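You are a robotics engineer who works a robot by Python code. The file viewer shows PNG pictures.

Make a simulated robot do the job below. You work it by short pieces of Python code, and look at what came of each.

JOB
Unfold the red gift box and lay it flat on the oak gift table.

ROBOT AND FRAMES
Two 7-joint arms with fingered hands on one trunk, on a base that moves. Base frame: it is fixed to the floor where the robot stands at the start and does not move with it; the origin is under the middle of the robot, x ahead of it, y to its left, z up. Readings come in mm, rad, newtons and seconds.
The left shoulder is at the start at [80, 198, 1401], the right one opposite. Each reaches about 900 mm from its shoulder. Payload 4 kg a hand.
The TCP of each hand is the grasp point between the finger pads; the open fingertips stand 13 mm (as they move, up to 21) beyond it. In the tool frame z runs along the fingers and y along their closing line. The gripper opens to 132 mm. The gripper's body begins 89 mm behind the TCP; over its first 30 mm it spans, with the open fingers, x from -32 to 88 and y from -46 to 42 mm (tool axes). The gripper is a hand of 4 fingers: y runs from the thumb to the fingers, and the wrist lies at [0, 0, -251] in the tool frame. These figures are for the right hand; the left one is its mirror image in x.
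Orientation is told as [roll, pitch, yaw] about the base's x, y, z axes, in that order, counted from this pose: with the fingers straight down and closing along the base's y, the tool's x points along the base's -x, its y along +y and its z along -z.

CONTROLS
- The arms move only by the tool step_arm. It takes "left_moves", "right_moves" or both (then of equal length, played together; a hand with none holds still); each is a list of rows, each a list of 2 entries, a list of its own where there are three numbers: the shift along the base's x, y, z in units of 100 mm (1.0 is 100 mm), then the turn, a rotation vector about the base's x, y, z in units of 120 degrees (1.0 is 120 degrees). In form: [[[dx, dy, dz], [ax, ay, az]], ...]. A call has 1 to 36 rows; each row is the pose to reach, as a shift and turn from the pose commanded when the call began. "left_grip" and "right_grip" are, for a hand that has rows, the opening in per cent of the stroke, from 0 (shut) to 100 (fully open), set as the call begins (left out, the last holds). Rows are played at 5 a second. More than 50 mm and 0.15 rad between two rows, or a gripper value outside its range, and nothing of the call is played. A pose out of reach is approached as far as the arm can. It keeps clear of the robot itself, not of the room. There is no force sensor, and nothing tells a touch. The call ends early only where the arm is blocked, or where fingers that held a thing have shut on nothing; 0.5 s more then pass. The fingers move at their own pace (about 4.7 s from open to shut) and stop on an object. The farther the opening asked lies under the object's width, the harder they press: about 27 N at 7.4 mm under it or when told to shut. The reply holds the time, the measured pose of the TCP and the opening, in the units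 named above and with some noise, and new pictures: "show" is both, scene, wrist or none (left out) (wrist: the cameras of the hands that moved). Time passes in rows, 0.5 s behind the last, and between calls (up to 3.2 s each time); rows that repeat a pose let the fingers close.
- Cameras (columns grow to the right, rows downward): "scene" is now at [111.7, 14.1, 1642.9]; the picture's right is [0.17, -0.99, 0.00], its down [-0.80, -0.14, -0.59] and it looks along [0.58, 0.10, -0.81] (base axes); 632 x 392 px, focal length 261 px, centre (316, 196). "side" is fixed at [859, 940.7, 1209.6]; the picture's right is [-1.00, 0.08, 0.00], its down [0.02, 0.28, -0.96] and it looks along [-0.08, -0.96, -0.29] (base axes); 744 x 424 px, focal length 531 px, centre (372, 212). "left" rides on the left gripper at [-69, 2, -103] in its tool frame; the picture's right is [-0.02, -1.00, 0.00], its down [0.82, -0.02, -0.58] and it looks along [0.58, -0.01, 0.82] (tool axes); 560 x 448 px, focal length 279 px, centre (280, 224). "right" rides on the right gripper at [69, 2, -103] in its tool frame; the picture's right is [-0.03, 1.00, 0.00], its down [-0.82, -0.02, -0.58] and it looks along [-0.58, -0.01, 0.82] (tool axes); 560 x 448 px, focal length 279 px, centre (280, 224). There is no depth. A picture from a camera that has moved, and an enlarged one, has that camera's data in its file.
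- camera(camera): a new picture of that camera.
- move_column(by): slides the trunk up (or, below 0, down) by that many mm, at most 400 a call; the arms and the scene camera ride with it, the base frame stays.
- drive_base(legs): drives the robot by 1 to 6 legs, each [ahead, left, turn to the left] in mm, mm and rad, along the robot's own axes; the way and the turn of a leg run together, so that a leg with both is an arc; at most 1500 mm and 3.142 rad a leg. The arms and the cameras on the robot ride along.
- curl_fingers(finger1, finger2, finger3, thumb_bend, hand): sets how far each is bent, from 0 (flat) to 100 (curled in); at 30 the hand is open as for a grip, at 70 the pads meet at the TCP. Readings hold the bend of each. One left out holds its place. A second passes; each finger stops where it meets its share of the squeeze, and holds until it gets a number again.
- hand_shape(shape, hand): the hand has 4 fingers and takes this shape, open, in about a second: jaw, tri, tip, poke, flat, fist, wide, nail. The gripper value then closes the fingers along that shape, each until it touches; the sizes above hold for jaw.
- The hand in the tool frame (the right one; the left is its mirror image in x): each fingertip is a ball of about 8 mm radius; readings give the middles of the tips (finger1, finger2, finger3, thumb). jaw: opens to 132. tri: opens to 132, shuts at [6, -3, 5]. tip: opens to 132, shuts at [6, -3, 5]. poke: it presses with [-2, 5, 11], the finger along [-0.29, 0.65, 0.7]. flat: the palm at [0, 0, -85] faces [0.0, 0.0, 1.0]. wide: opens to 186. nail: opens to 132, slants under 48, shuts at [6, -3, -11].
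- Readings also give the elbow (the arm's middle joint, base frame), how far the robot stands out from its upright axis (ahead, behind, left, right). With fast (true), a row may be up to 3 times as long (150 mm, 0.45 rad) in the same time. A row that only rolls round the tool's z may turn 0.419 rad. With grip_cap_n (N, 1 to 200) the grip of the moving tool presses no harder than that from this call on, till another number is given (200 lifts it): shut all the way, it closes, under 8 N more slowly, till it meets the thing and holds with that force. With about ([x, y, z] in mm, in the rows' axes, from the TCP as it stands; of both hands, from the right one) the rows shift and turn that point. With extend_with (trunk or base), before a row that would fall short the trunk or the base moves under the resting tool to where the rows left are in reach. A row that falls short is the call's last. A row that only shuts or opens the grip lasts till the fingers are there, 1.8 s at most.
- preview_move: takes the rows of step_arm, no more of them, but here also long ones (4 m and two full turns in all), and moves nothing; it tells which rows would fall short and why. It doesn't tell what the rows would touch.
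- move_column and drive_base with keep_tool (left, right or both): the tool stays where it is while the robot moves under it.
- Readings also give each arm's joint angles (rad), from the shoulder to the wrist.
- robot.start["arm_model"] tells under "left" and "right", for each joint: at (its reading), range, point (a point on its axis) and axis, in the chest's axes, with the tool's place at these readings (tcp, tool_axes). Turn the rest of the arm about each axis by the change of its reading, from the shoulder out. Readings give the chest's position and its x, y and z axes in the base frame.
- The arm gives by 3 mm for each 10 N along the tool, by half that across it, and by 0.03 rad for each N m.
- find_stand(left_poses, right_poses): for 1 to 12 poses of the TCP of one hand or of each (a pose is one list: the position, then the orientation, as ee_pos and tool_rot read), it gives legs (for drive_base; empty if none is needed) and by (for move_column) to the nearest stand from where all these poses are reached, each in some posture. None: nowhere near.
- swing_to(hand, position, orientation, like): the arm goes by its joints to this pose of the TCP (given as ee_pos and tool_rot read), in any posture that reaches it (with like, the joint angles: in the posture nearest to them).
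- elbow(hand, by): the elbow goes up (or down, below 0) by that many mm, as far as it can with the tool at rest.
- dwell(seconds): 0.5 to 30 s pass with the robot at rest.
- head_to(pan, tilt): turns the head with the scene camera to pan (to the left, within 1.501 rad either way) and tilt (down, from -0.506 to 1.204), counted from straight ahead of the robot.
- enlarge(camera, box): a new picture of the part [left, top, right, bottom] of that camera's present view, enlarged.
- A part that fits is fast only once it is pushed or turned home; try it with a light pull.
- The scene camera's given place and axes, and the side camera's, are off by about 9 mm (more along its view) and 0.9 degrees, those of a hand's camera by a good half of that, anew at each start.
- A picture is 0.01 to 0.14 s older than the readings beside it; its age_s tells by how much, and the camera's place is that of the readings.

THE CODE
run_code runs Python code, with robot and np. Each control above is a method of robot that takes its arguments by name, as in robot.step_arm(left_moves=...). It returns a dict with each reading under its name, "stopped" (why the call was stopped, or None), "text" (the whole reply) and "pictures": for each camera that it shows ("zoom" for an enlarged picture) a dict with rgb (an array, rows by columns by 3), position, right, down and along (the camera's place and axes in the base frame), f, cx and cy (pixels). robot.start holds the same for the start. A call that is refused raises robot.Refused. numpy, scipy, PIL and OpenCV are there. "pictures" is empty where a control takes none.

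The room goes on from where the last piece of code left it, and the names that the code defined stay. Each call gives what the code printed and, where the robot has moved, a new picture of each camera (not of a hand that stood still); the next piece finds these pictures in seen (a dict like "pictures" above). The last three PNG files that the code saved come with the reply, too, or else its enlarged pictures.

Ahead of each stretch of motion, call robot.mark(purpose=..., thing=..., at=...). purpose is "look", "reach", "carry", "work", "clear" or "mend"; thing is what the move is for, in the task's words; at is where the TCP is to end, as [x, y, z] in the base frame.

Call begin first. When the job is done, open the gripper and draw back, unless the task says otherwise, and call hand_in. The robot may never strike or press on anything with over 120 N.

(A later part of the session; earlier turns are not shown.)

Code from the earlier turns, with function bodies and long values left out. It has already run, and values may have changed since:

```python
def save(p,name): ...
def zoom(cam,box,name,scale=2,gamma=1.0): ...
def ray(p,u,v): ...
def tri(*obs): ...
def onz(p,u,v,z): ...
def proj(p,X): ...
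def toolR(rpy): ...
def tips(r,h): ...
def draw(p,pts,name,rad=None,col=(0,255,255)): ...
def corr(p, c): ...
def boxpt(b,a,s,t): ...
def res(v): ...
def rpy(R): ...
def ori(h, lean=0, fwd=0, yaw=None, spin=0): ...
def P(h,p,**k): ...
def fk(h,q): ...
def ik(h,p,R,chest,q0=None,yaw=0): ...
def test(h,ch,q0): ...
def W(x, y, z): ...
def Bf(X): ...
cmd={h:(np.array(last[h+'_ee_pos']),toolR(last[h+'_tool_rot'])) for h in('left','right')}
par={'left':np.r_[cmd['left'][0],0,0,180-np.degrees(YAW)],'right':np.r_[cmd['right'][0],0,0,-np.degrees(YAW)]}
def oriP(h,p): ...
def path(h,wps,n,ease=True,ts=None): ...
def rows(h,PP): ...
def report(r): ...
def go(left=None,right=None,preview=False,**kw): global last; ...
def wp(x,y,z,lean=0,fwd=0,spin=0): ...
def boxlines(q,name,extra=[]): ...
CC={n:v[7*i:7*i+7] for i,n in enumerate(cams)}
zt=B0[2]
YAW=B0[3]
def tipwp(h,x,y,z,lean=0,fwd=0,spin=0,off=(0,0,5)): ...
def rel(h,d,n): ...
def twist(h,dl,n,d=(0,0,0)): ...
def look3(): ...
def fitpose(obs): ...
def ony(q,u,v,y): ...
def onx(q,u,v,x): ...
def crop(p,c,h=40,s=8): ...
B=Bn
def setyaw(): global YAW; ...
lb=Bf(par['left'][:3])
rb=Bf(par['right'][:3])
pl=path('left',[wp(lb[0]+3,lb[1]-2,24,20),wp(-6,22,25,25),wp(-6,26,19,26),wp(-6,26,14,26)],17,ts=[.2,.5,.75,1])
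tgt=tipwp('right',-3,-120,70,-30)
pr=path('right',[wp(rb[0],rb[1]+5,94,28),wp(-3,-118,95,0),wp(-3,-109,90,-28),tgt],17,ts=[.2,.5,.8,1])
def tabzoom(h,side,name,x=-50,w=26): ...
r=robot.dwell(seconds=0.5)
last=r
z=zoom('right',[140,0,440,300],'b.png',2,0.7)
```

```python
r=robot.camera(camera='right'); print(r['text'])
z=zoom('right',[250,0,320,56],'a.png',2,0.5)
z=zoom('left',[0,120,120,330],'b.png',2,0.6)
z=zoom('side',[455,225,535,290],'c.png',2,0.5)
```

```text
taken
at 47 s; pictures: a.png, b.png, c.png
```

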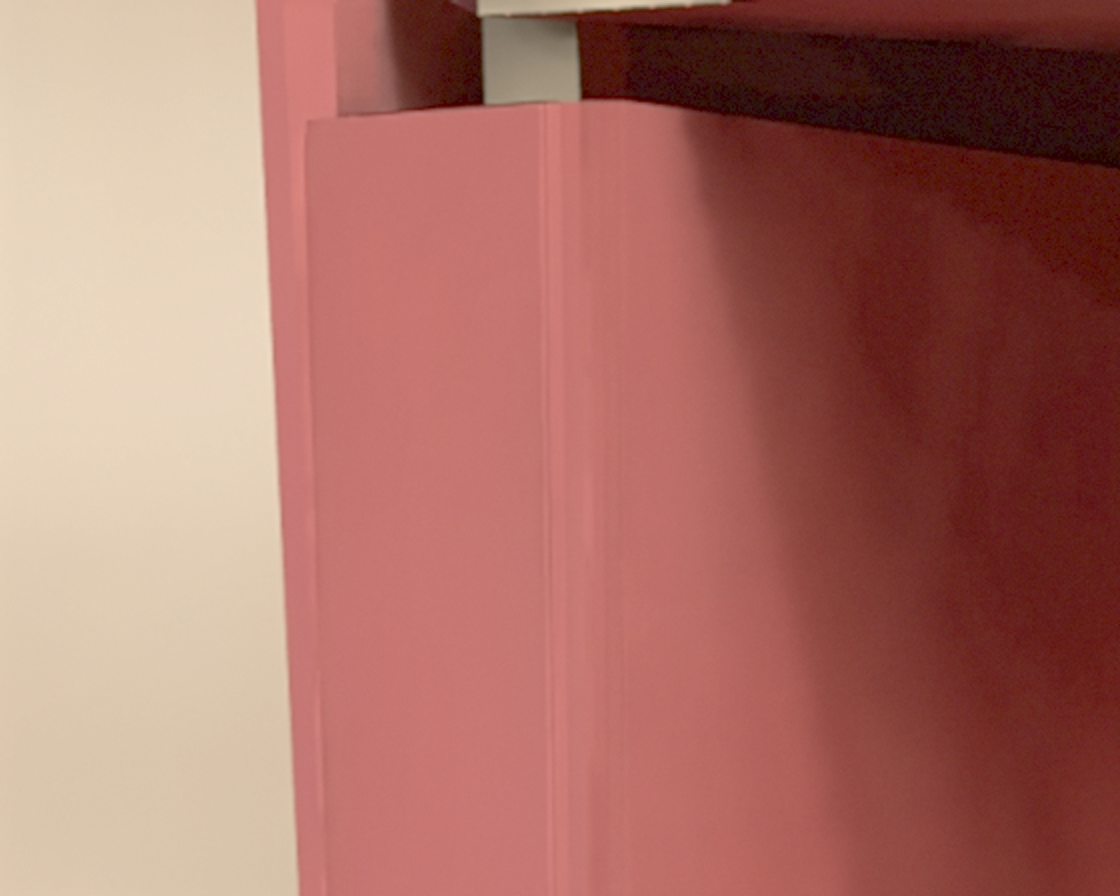

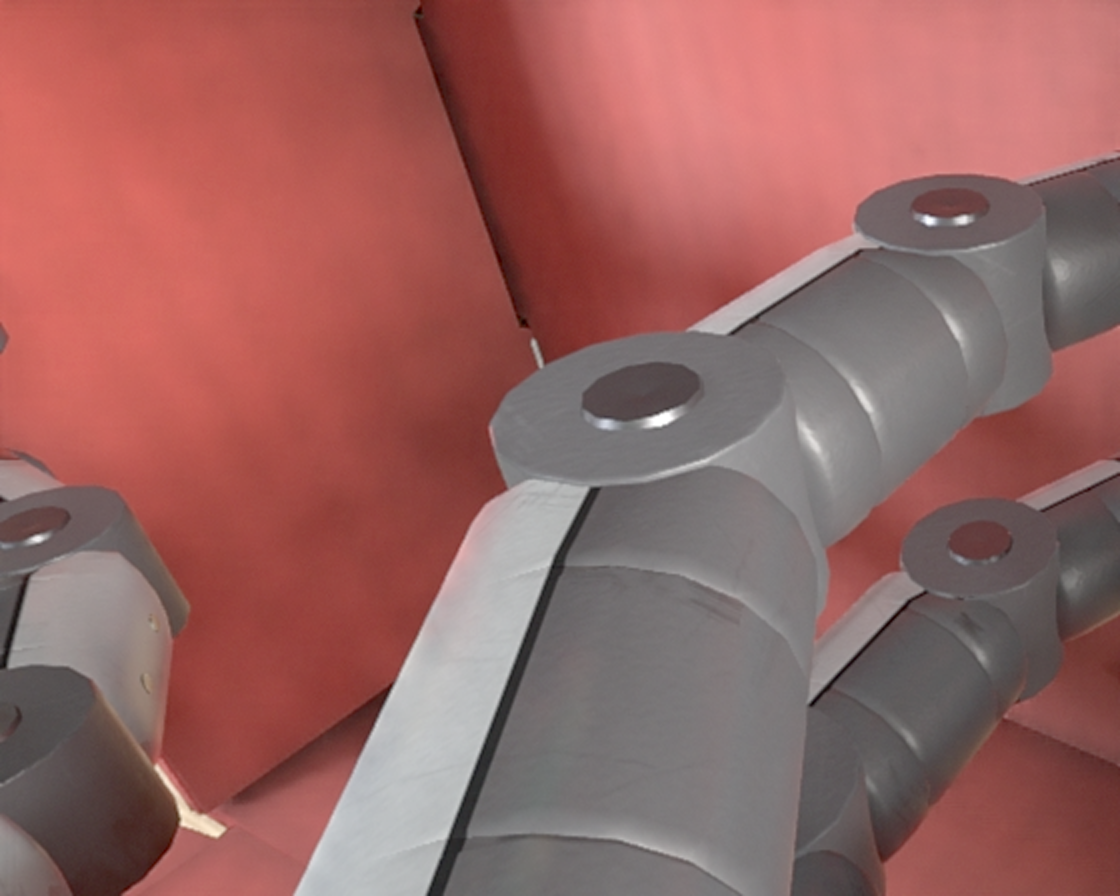

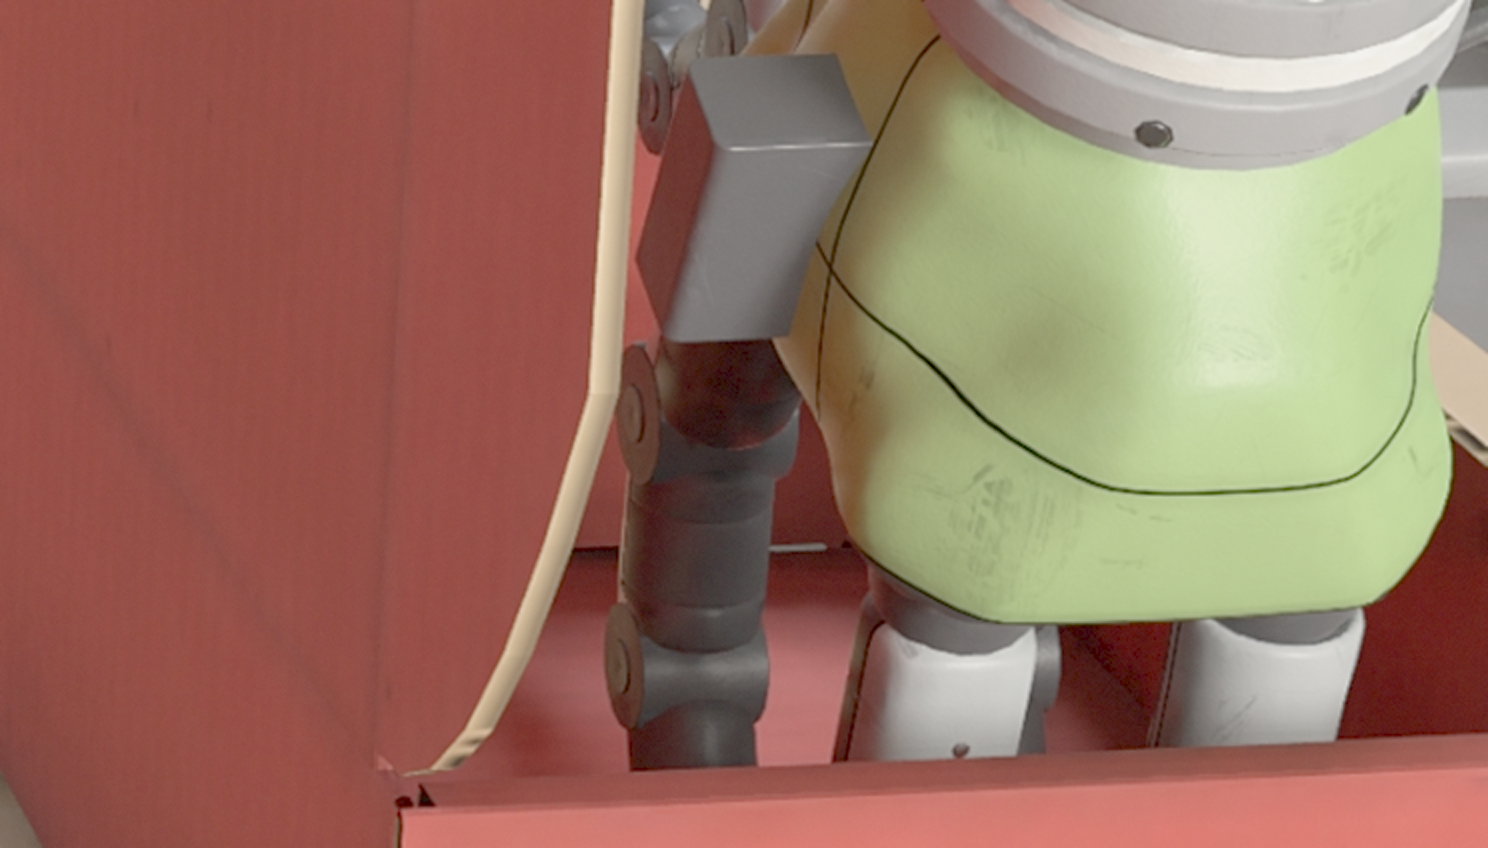

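```python
def tcp_now(h):
    p=robot.camera(camera=h)['pictures'][h]; return p['position']-cmd[h][1]@np.array([69 if h=='right' else -69,2,-103])
t=tcp_now('right'); print(Bf(t),t-cmd['right'][0], tcp_now('left')-cmd['left'][0])
d=Bf(t)-Bf(cmd['right'][0])
robot.mark(purpose='work',thing='red gift box, right inner wall',at=(t+[0,-3,8]).round().tolist())
r=go(None,rel('right',[0,-2,max(d[2],6)+8],5))
t3=tabzoom('left',-1,'a.png',w=40)
z=zoom('right',[140,0,440,300],'b.png',2,0.7)
```

```text
[  -4.  -112.4   82.1] [-1.1  3.3  8.6] [-1.8 -0.1  7.5]
time_s: 49.3
left_ee_pos: [579.4, 168.8, 841.9]
left_tool_rot: [0.459, -0.005, -3.116]
left_opening: 3.1
left_shape: jaw
left_bend: [69.0, 69.0, 69.0, 69.0]
left_fingertips: [[-17.7, 9.0, 5.4], [18.1, 9.0, 4.9], [17.7, -8.8, 5.3], [-18.4, -11.3, 5.8]]
left_joint angles: [-0.143, 0.115, 0.412, 1.265, 1.173, -2.1, -0.604]
left_elbow: [275.6, 325.1, 1038.4]
right_ee_pos: [586.1, 26.5, 913.6]
right_tool_rot: [-0.528, 0.003, 0.022]
right_opening: 0.2
right_shape: jaw
right_bend: [72.0, 71.0, 71.0, 70.0]
right_fingertips: [[18.5, 3.6, 4.1], [-17.9, 6.7, 5.0], [-17.3, -5.0, 4.9], [18.3, -7.6, 5.2]]
right_joint angles: [-0.436, 0.126, 0.862, 0.798, 1.58, 2.573, 0.784]
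right_elbow: [303.8, 24.6, 1099.1]
right joints allow a turn about the tool's z of: [2.443, -4.189]
trunk travel left (down, up): [-740.0, 100.0]
robot x, y, heading: [63.0, 144.0, -0.001]
stands out: [584.0, 275.0, 275.0, 288.0]
chest position: [63.6, 144.7, 1329.4]
chest axes: [[1.0, -0.0016, -0.0021], [0.0016, 1.0, -0.0001], [0.0021, 0.0001, 1.0]]
head pan, tilt: [0.03, 0.998]
stopped in row 5 (right hand): the held thing left the tool; the commanded pose is now the measured one
stopped: stopped in row 5 (right hand): the held thing left the tool; the commanded pose is now the measured one t 49.3
left box [-8.  24.6 19.8] err [-2.  -1.5  5.8] roterr(deg) [-0.3  0.3  0.2] open 3.1 bend [69.0, 69.0, 69.0, 69.0]
   tips [[-25.7, 14.1, 19.1], [10.1, 14.4, 19.3], [9.6, 30.2, 11.1], [-26.5, 32.1, 9.7]]
right box [  -4.6 -117.8   91.5] err [-1.6 -0.2  1.4] roterr(deg) [-0.3  0.2 -0. ] open 0.2 bend [72.0, 71.0, 71.0, 70.0]
   tips [[-23.1, -116.8, 86.2], [13.3, -114.6, 83.8], [12.7, -124.6, 89.8], [-22.9, -127.0, 90.9]]
px per mm up/out [-18.5   2. ] [-12.8  -1.6]
at 49 s; pictures: scene, right, side, a.png, b.png
```

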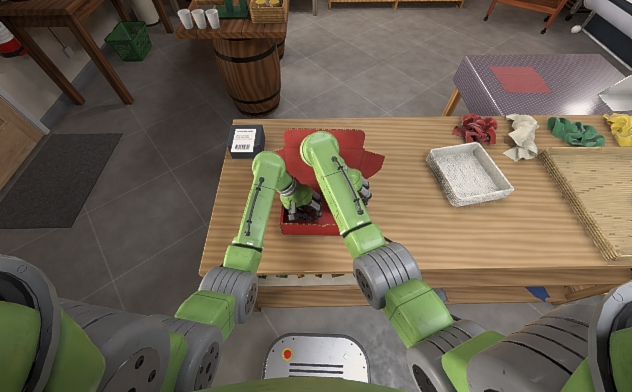

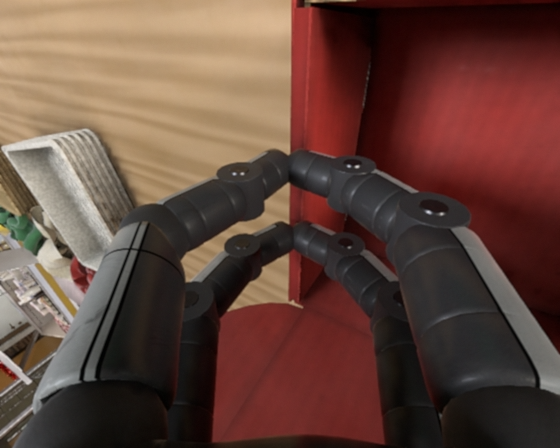

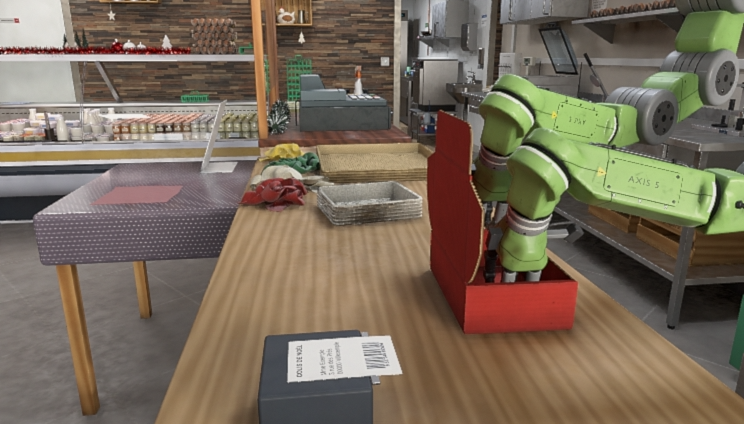

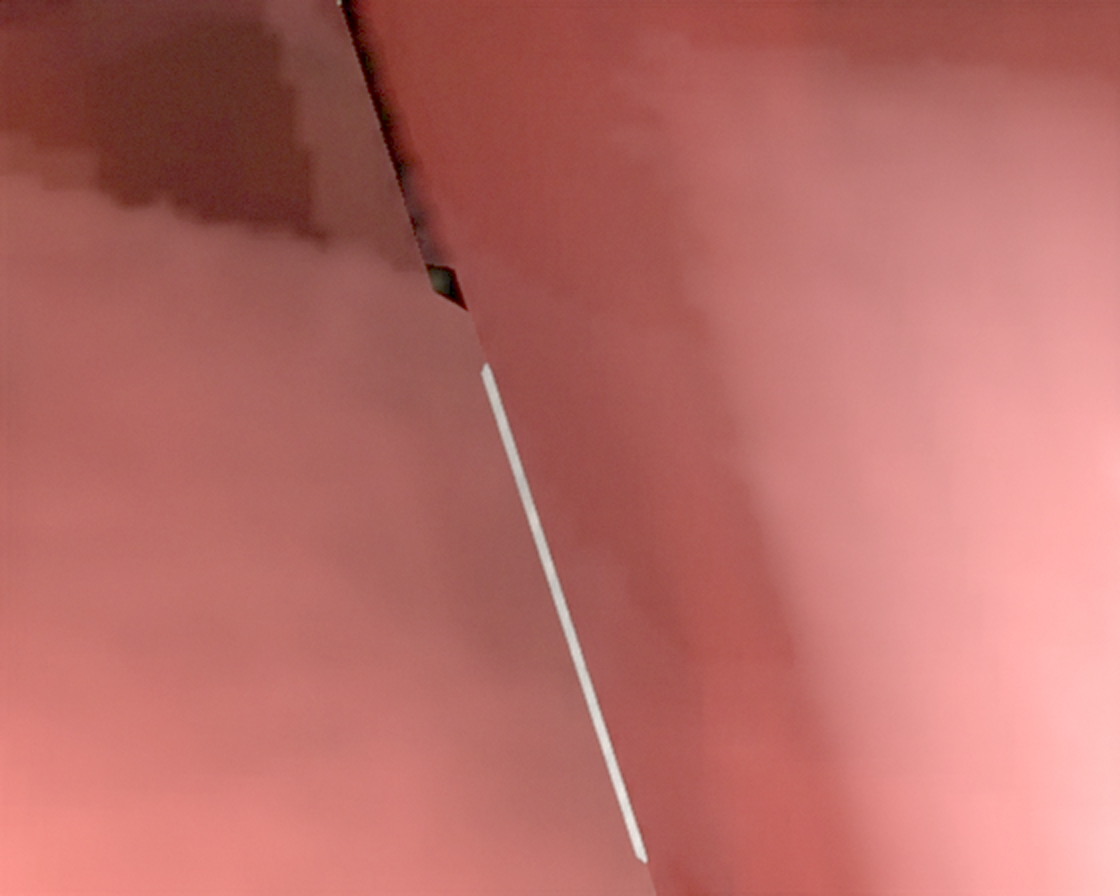

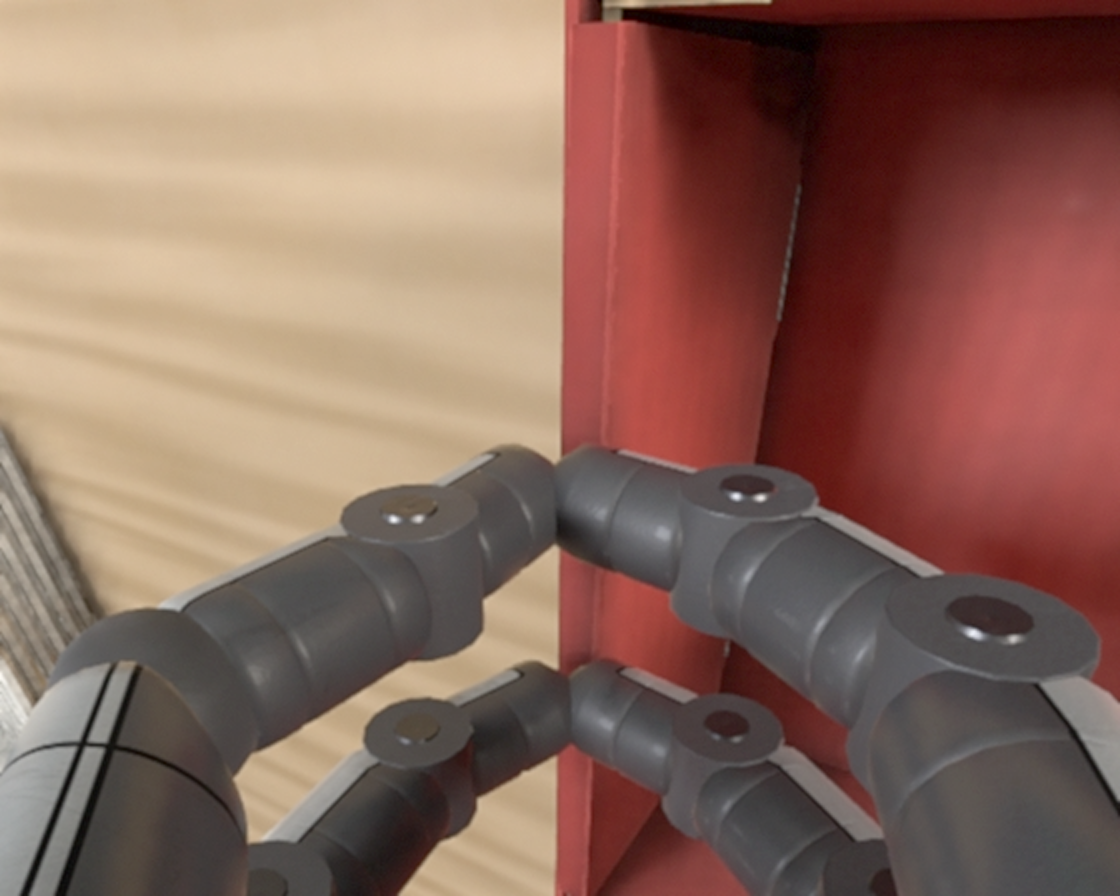

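```python
def resync(h):
    par[h][:3]=last[h+'_ee_pos']; cmd[h]=(par[h][:3].copy(),cmd[h][1])
resync('right')
z1=zoom('scene',[265,165,385,245],'a.png',2,0.7)
z2=zoom('side',[420,230,600,345],'b.png',2,0.7)
q=corr(z,CC['right']); print([Bf(onz(q,*uv,zt+74.2)) for uv in [(566,22),(560,440),(556,890)]])
```

```text
[array([ -78.6, -127.2,   74.2]), array([ -28. , -128.2,   74.2]), array([  76.8, -129.6,   74.2])]
at 49 s; pictures: a.png, b.png
```

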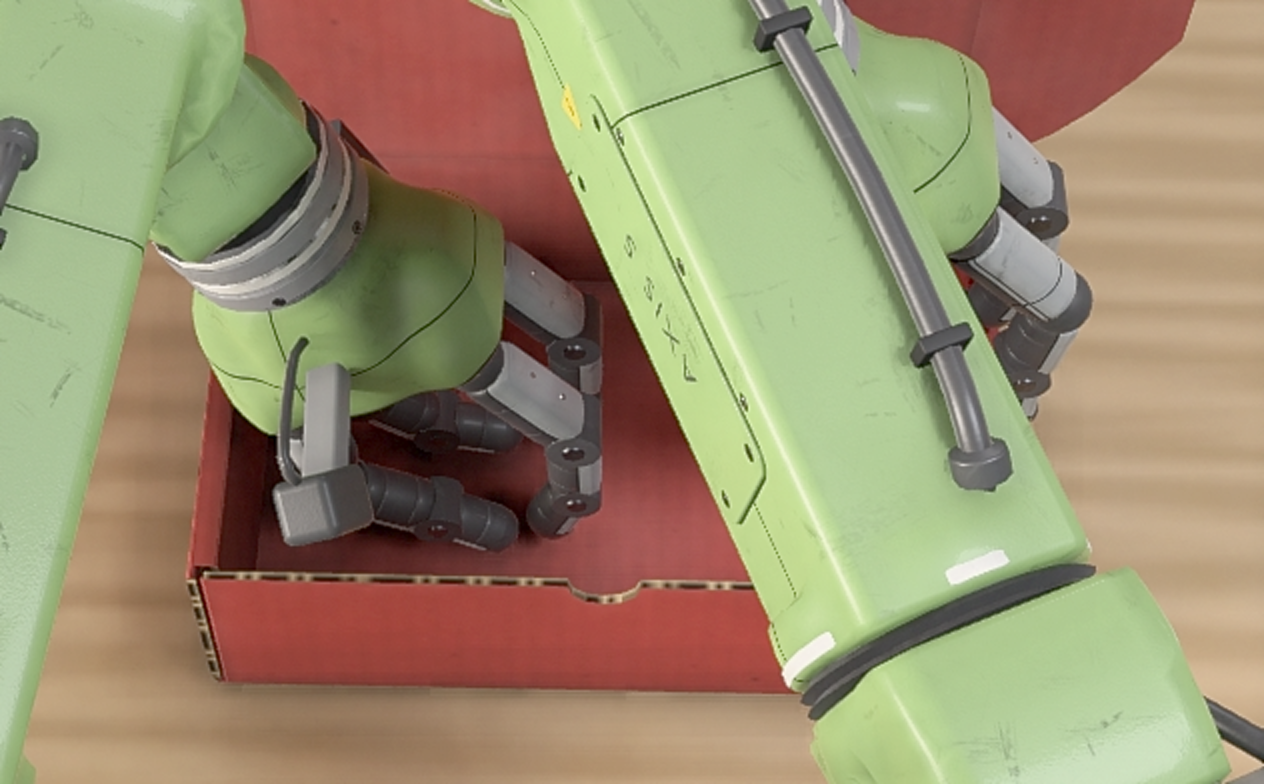

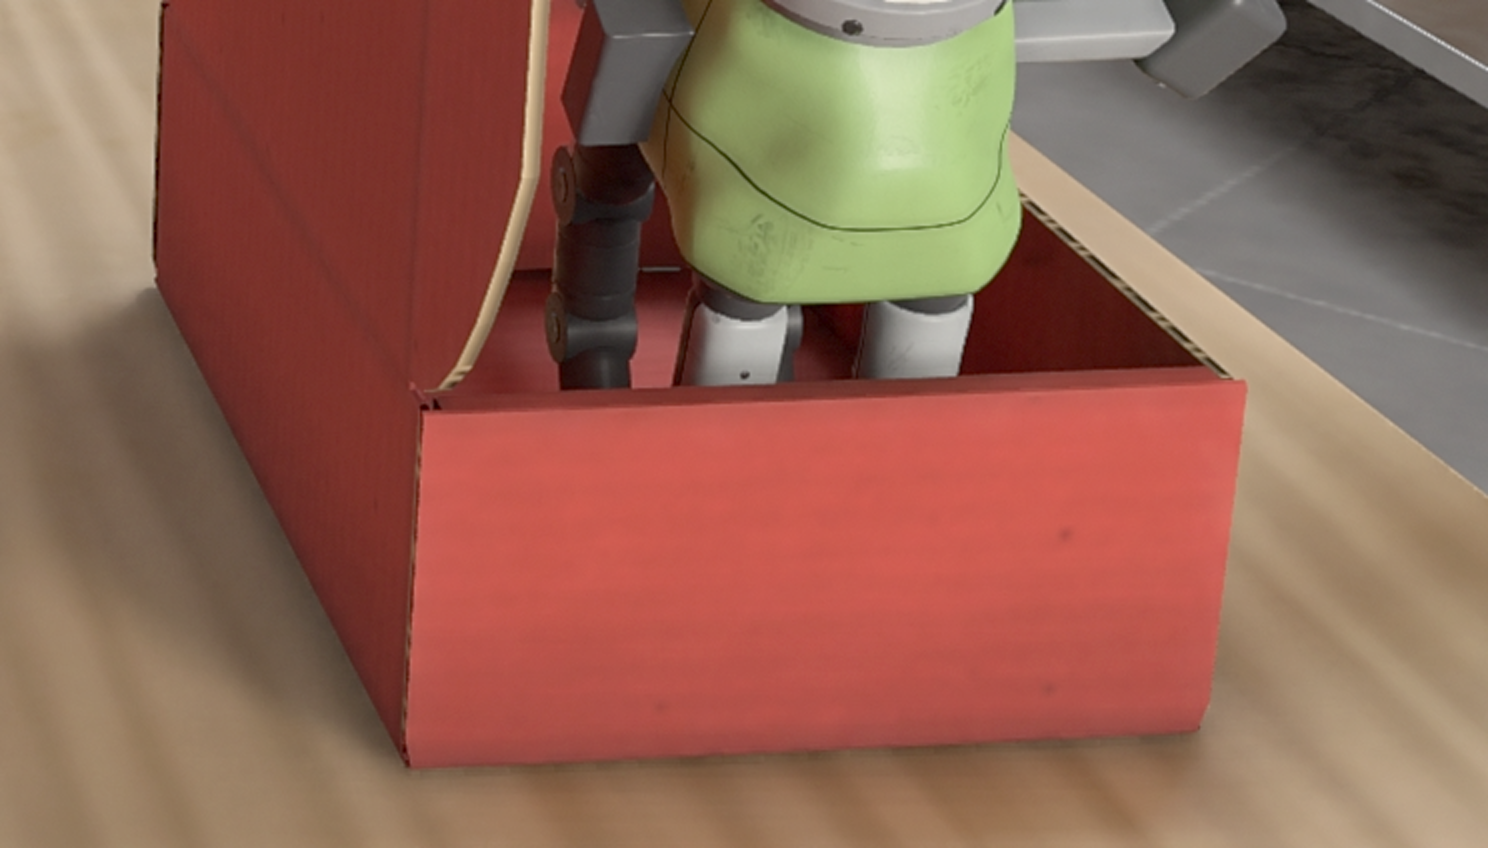

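```python
b=fitpose([('scene',z1,(-80,124.5,74),(186,580)),('scene',z1,(-80,124,0),(213,681)),('side',z2,(80,124.5,74),(420,413)),('side',z2,(-80,124.5,74),(1246,380)),('side',z2,(80,124.5,0),(406,768)),('side',z2,(80,-124.5,74),(160,3)),('side',z2,(80,-124.5,0),(154,283)),('right',z,(-76.5,-124.5,73.5),(566,22)),('right',z,(78,-124.5,73.5),(556,890))])
B[[0,1,3]]=b; setyaw()
lb=Bf(par['left'][:3]); rb=Bf(par['right'][:3]); print(lb,rb)
tgt=tipwp('right',-3,-119.3,63.5,-27)
pl=path('left',[wp(lb[0],lb[1]-3,23,25),wp(-6,20,21,23),wp(-6,19,13,23)],9,ts=[.3,.6,1])
pr=path('right',[wp(-3,-112,94,-27),wp(-3,-112,89,-27),tgt],9,ts=[.35,.6,1])
robot.mark(purpose='mend',thing='red gift box, right side wall',at=tgt[:3].round().tolist())
r=go(pl,pr,right_grip=18)
robot.mark(purpose='work',thing='red gift box, right inner wall',at=tgt[:3].round().tolist())
r=go(None,[par['right']],right_grip=0); print(r['right_fingertips'])
t2=tabzoom('left',-1,'a.png')
z=zoom('right',[140,0,440,300],'b.png',2,0.7)
t2r=tabzoom('right',-1,'c.png')
```

```text
pose [588.6 140.6] 0.3777335114220139 res [ 0.2 -1.2  1.   0.1  0.9  0.5 -0.1  0.8 -0.   0.2  0.8 -0.1  0.  -0.7
  0.5  0.8  0.4 -0.7]
[-7.  29.7 14. ] [  -3.2 -114.1   91.5]
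stopped: None t 51.6
left box [-5.6 18.8 17.9] err [ 0.4 -0.2  4.9] roterr(deg) [-0.4  0.3  0.1] open 2.7 bend [69.0, 69.0, 69.0, 69.0]
   tips [[-23.3, 8.4, 16.6], [12.5, 8.7, 16.9], [12.0, 24.8, 9.5], [-24.2, 25.2, 10.1]]
right box [  -4.5 -116.5   66.1] err [-1.5  0.5 -1.8] roterr(deg) [-0.5  0.3 -0.2] open 24.3 bend [62.0, 63.0, 63.0, 63.0]
   tips [[-22.1, -101.1, 52.5], [13.9, -100.5, 52.2], [12.8, -136.8, 71.0], [-22.9, -136.7, 70.8]]
stopped: None t 53.1
left box [-5.5 18.6 18.3] err [ 0.5 -0.4  5.3] roterr(deg) [-0.4  0.3  0.1] open 3.0 bend [69.0, 69.0, 69.0, 69.0]
   tips [[-23.2, 8.2, 17.0], [12.6, 8.5, 17.3], [12.1, 24.6, 9.9], [-24.1, 25.0, 10.5]]
right box [  -4.5 -116.2   66.3] err [-1.5  0.8 -1.6] roterr(deg) [ 0.3  0.2 -0.2] open 8.6 bend [69.0, 69.0, 68.0, 67.0]
   tips [[-22.0, -109.5, 57.2], [14.2, -109.1, 58.5], [13.6, -128.4, 66.3], [-22.5, -129.0, 67.6]]
[[17.5, 10.0, 5.2], [-18.7, 9.8, 3.7], [-18.2, -10.9, 5.4], [17.9, -12.1, 4.7]]
px per mm up/out [-30.1   3.4] [-22.   -2.4]
px per mm up/out [-9.2  4.7] [-33.1  -1.4]
at 53 s; pictures: scene, right, left, side, a.png, b.png, c.png
```

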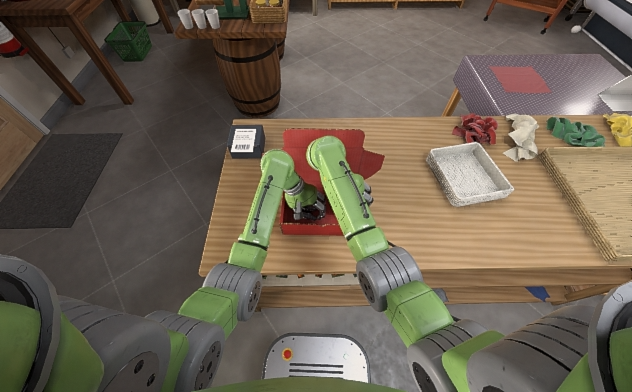

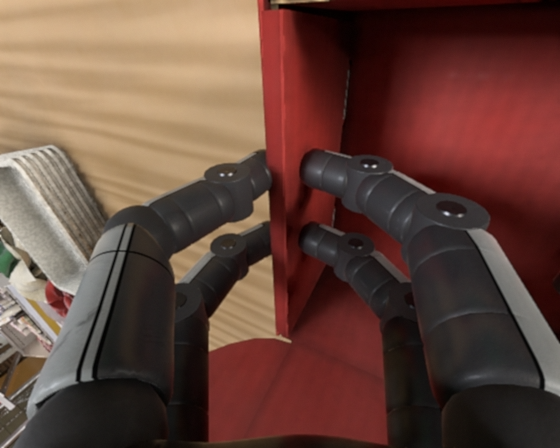

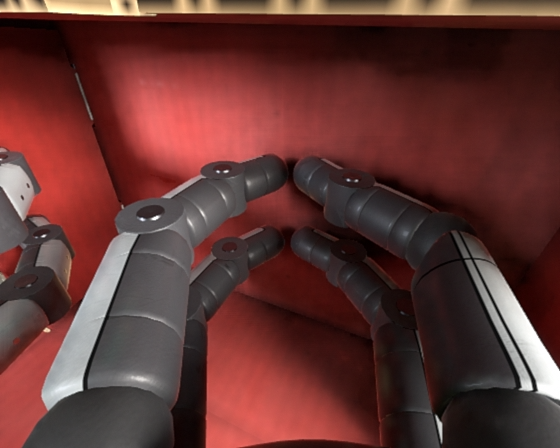

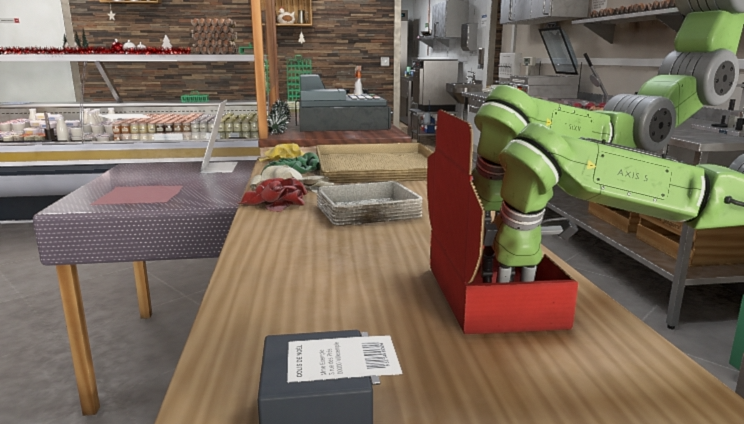

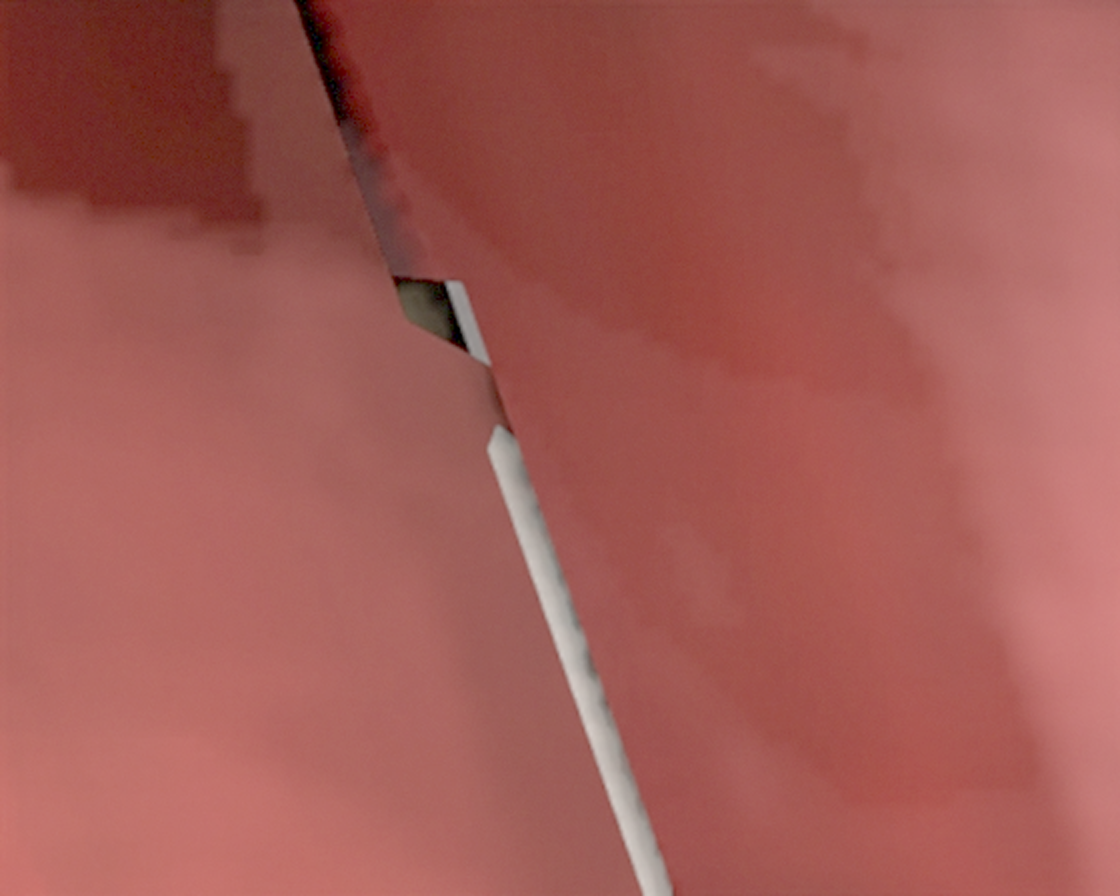

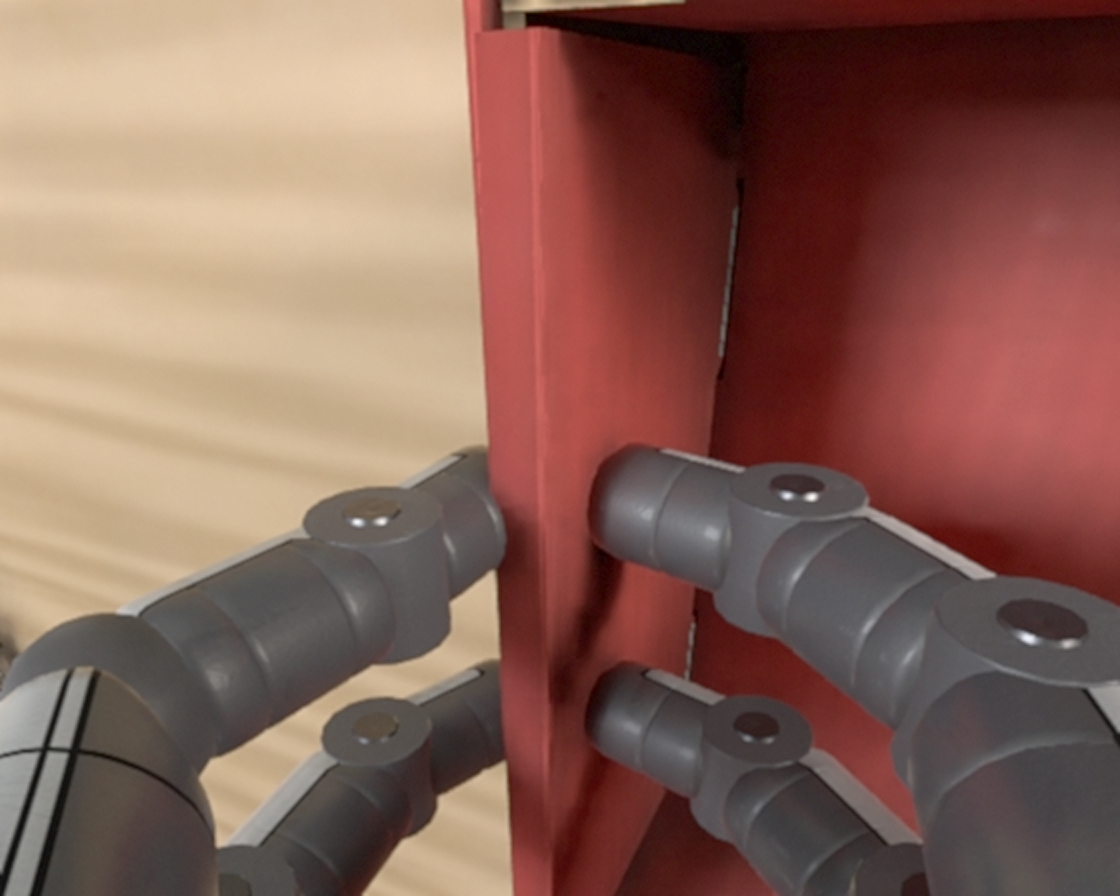

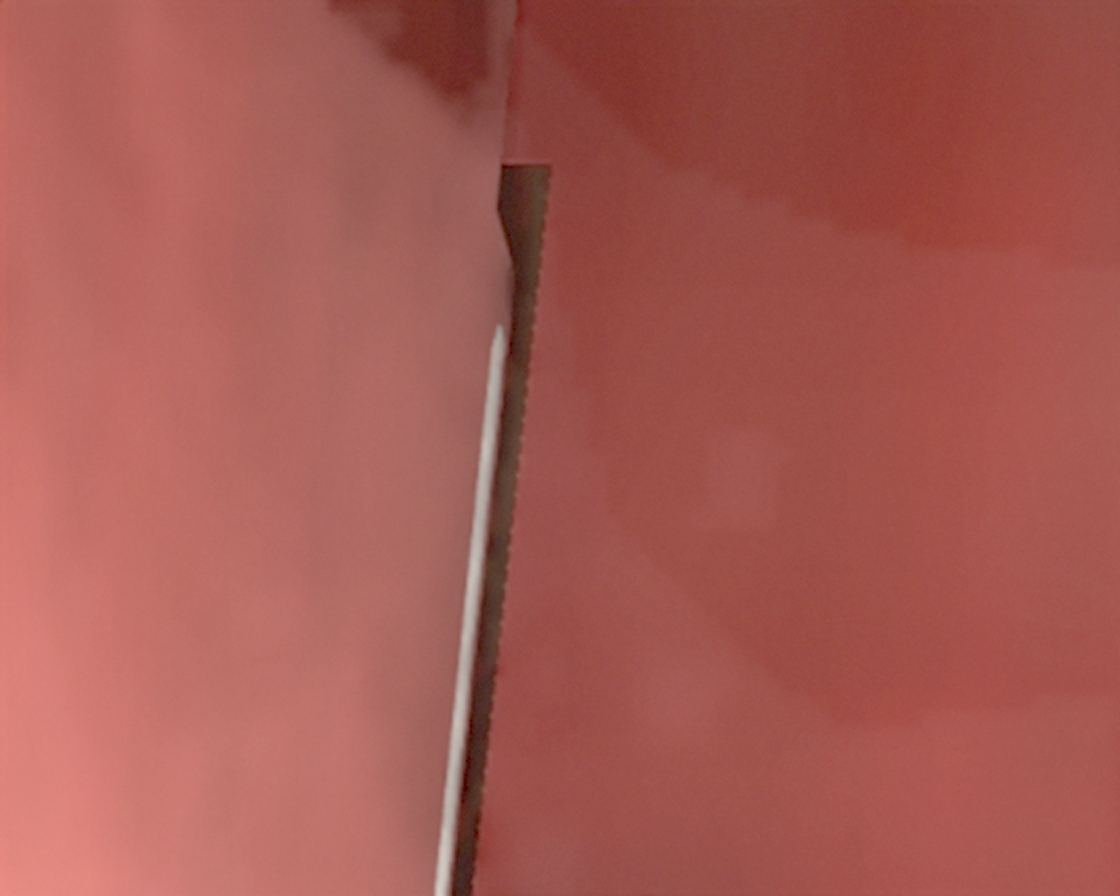

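```python
def look2():
    tabzoom('left',-1,'a.png'); tabzoom('right',-1,'c.png'); print(last['right_fingertips'])
    return zoom('right',[140,0,440,300],'b.png',2,0.7)
robot.mark(purpose='work',thing='red gift box, right inner wall',at=(par['right'][:3]+[0,2,8]).round().tolist())
r=go(rel('left',[0,-1,-7],7),rel('right',[0,3,8],7)); z=look2()
```

```text
stopped: None t 55.0
left box [-6.4 18.7 18.8] err [-0.4  0.7 12.8] roterr(deg) [-0.1  0.2  0.1] open 1.9 bend [69.0, 69.0, 70.0, 72.0]
   tips [[-24.1, 8.3, 17.5], [11.7, 8.6, 17.8], [11.0, 23.6, 10.7], [-25.5, 23.7, 13.1]]
right box [  -4.8 -116.3   72. ] err [-1.8 -2.3 -3.9] roterr(deg) [ 0.3  0.5 -0.3] open 8.6 bend [69.0, 69.0, 68.0, 67.0]
   tips [[-22.4, -109.6, 63.0], [13.8, -109.3, 64.2], [13.3, -128.5, 71.9], [-23.5, -127.9, 74.1]]
px per mm up/out [-29.9   3.7] [-21.7  -2.4]
px per mm up/out [-8.7  4.6] [-31.7  -1.4]
[[17.5, 10.0, 5.2], [-18.7, 9.8, 3.7], [-18.2, -10.9, 5.4], [18.6, -11.3, 3.5]]
at 55 s; pictures: scene, right, side, a.png, c.png, b.png
```

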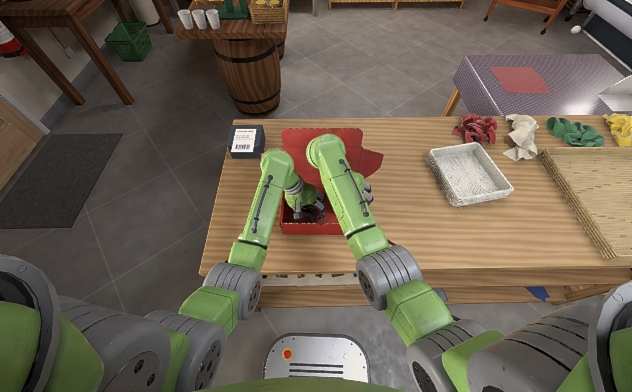

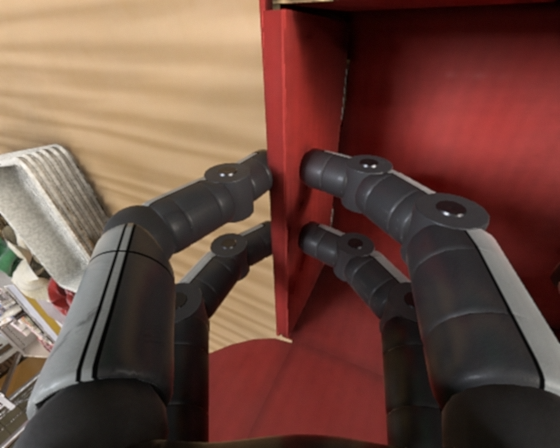

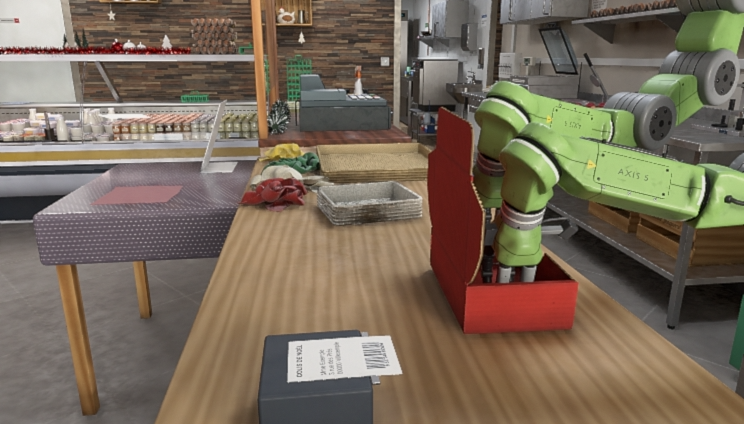

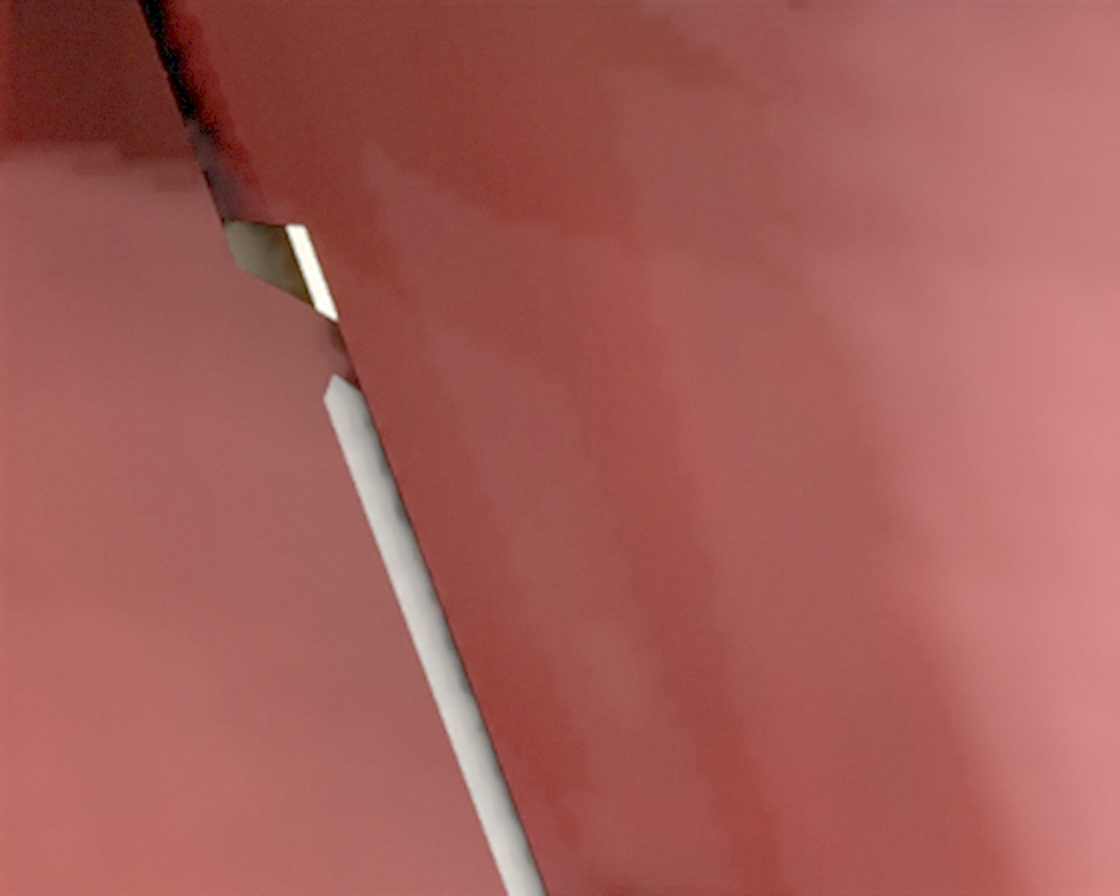

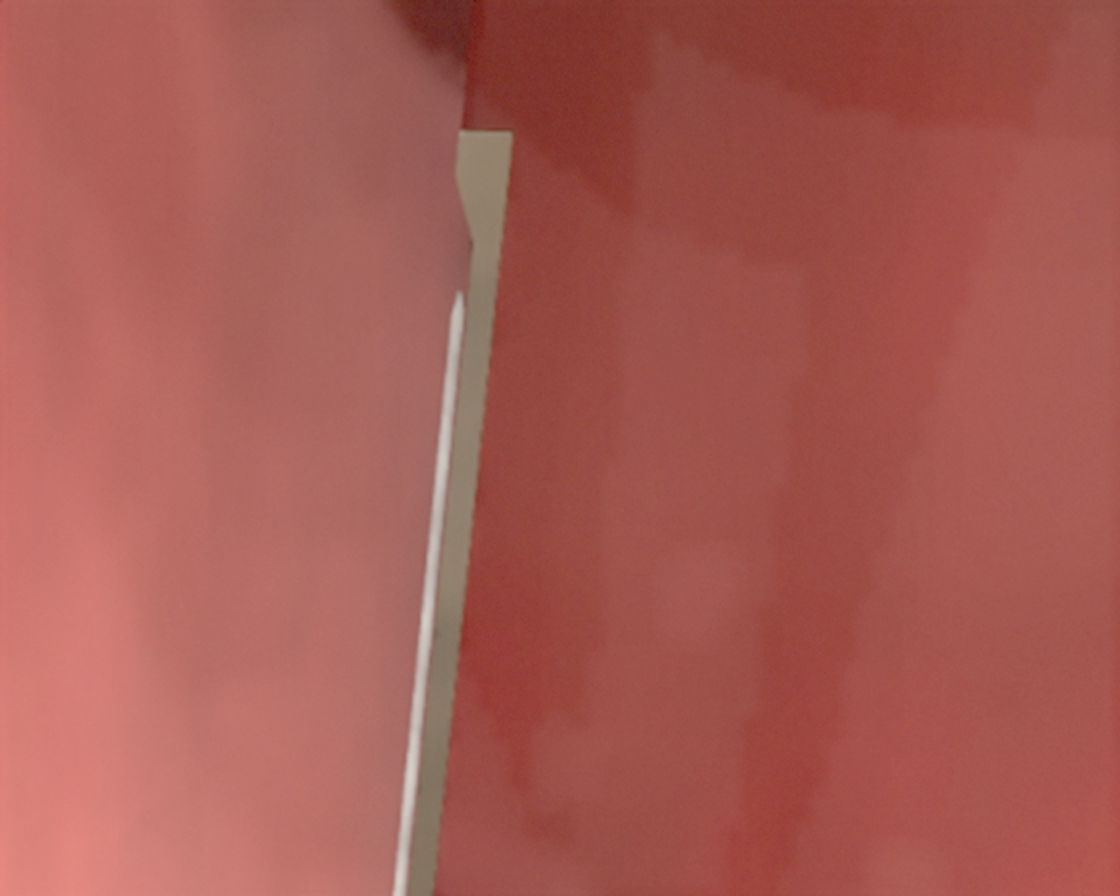

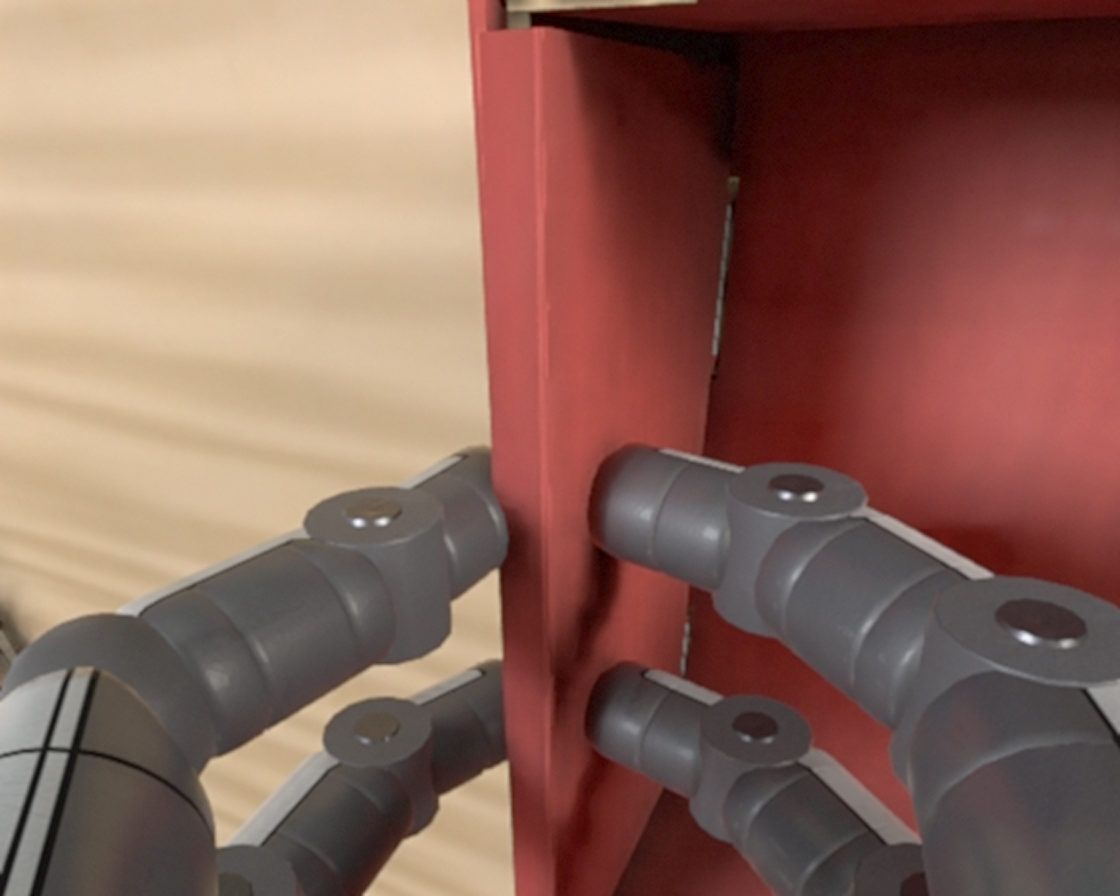

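```python
pr=twist('right',10,5,d=(0,0,1))
robot.mark(purpose='work',thing='red gift box, right inner wall',at=pr[-1,:3].round().tolist())
r=go(None,pr); z=look2()
```

```text
stopped: None t 56.4
left box [-6.  18.4 19. ] err [-0.   0.4 13. ] roterr(deg) [-0.1  0.3  0.1] open 2.8 bend [69.0, 69.0, 69.0, 69.0]
   tips [[-23.7, 8.0, 17.7], [12.1, 8.3, 17.9], [11.9, 25.4, 11.0], [-24.1, 24.3, 12.5]]
right box [  -4.6 -117.2   73.5] err [-1.6 -2.5 -3.7] roterr(deg) [-0.1  0.3 -0.3] open 8.2 bend [70.0, 70.0, 69.0, 67.0]
   tips [[-22.0, -110.4, 67.2], [13.6, -110.2, 66.8], [13.1, -127.9, 71.2], [-23.3, -128.9, 73.6]]
px per mm up/out [-30.2   3.4] [-22.1  -2.4]
px per mm up/out [-4.9  4.6] [-31.3  -0.5]
[[17.4, 8.3, 4.2], [-18.2, 8.7, 4.3], [-17.8, -9.5, 5.2], [18.6, -11.3, 3.5]]
at 56 s; pictures: scene, right, side, a.png, c.png, b.png
```

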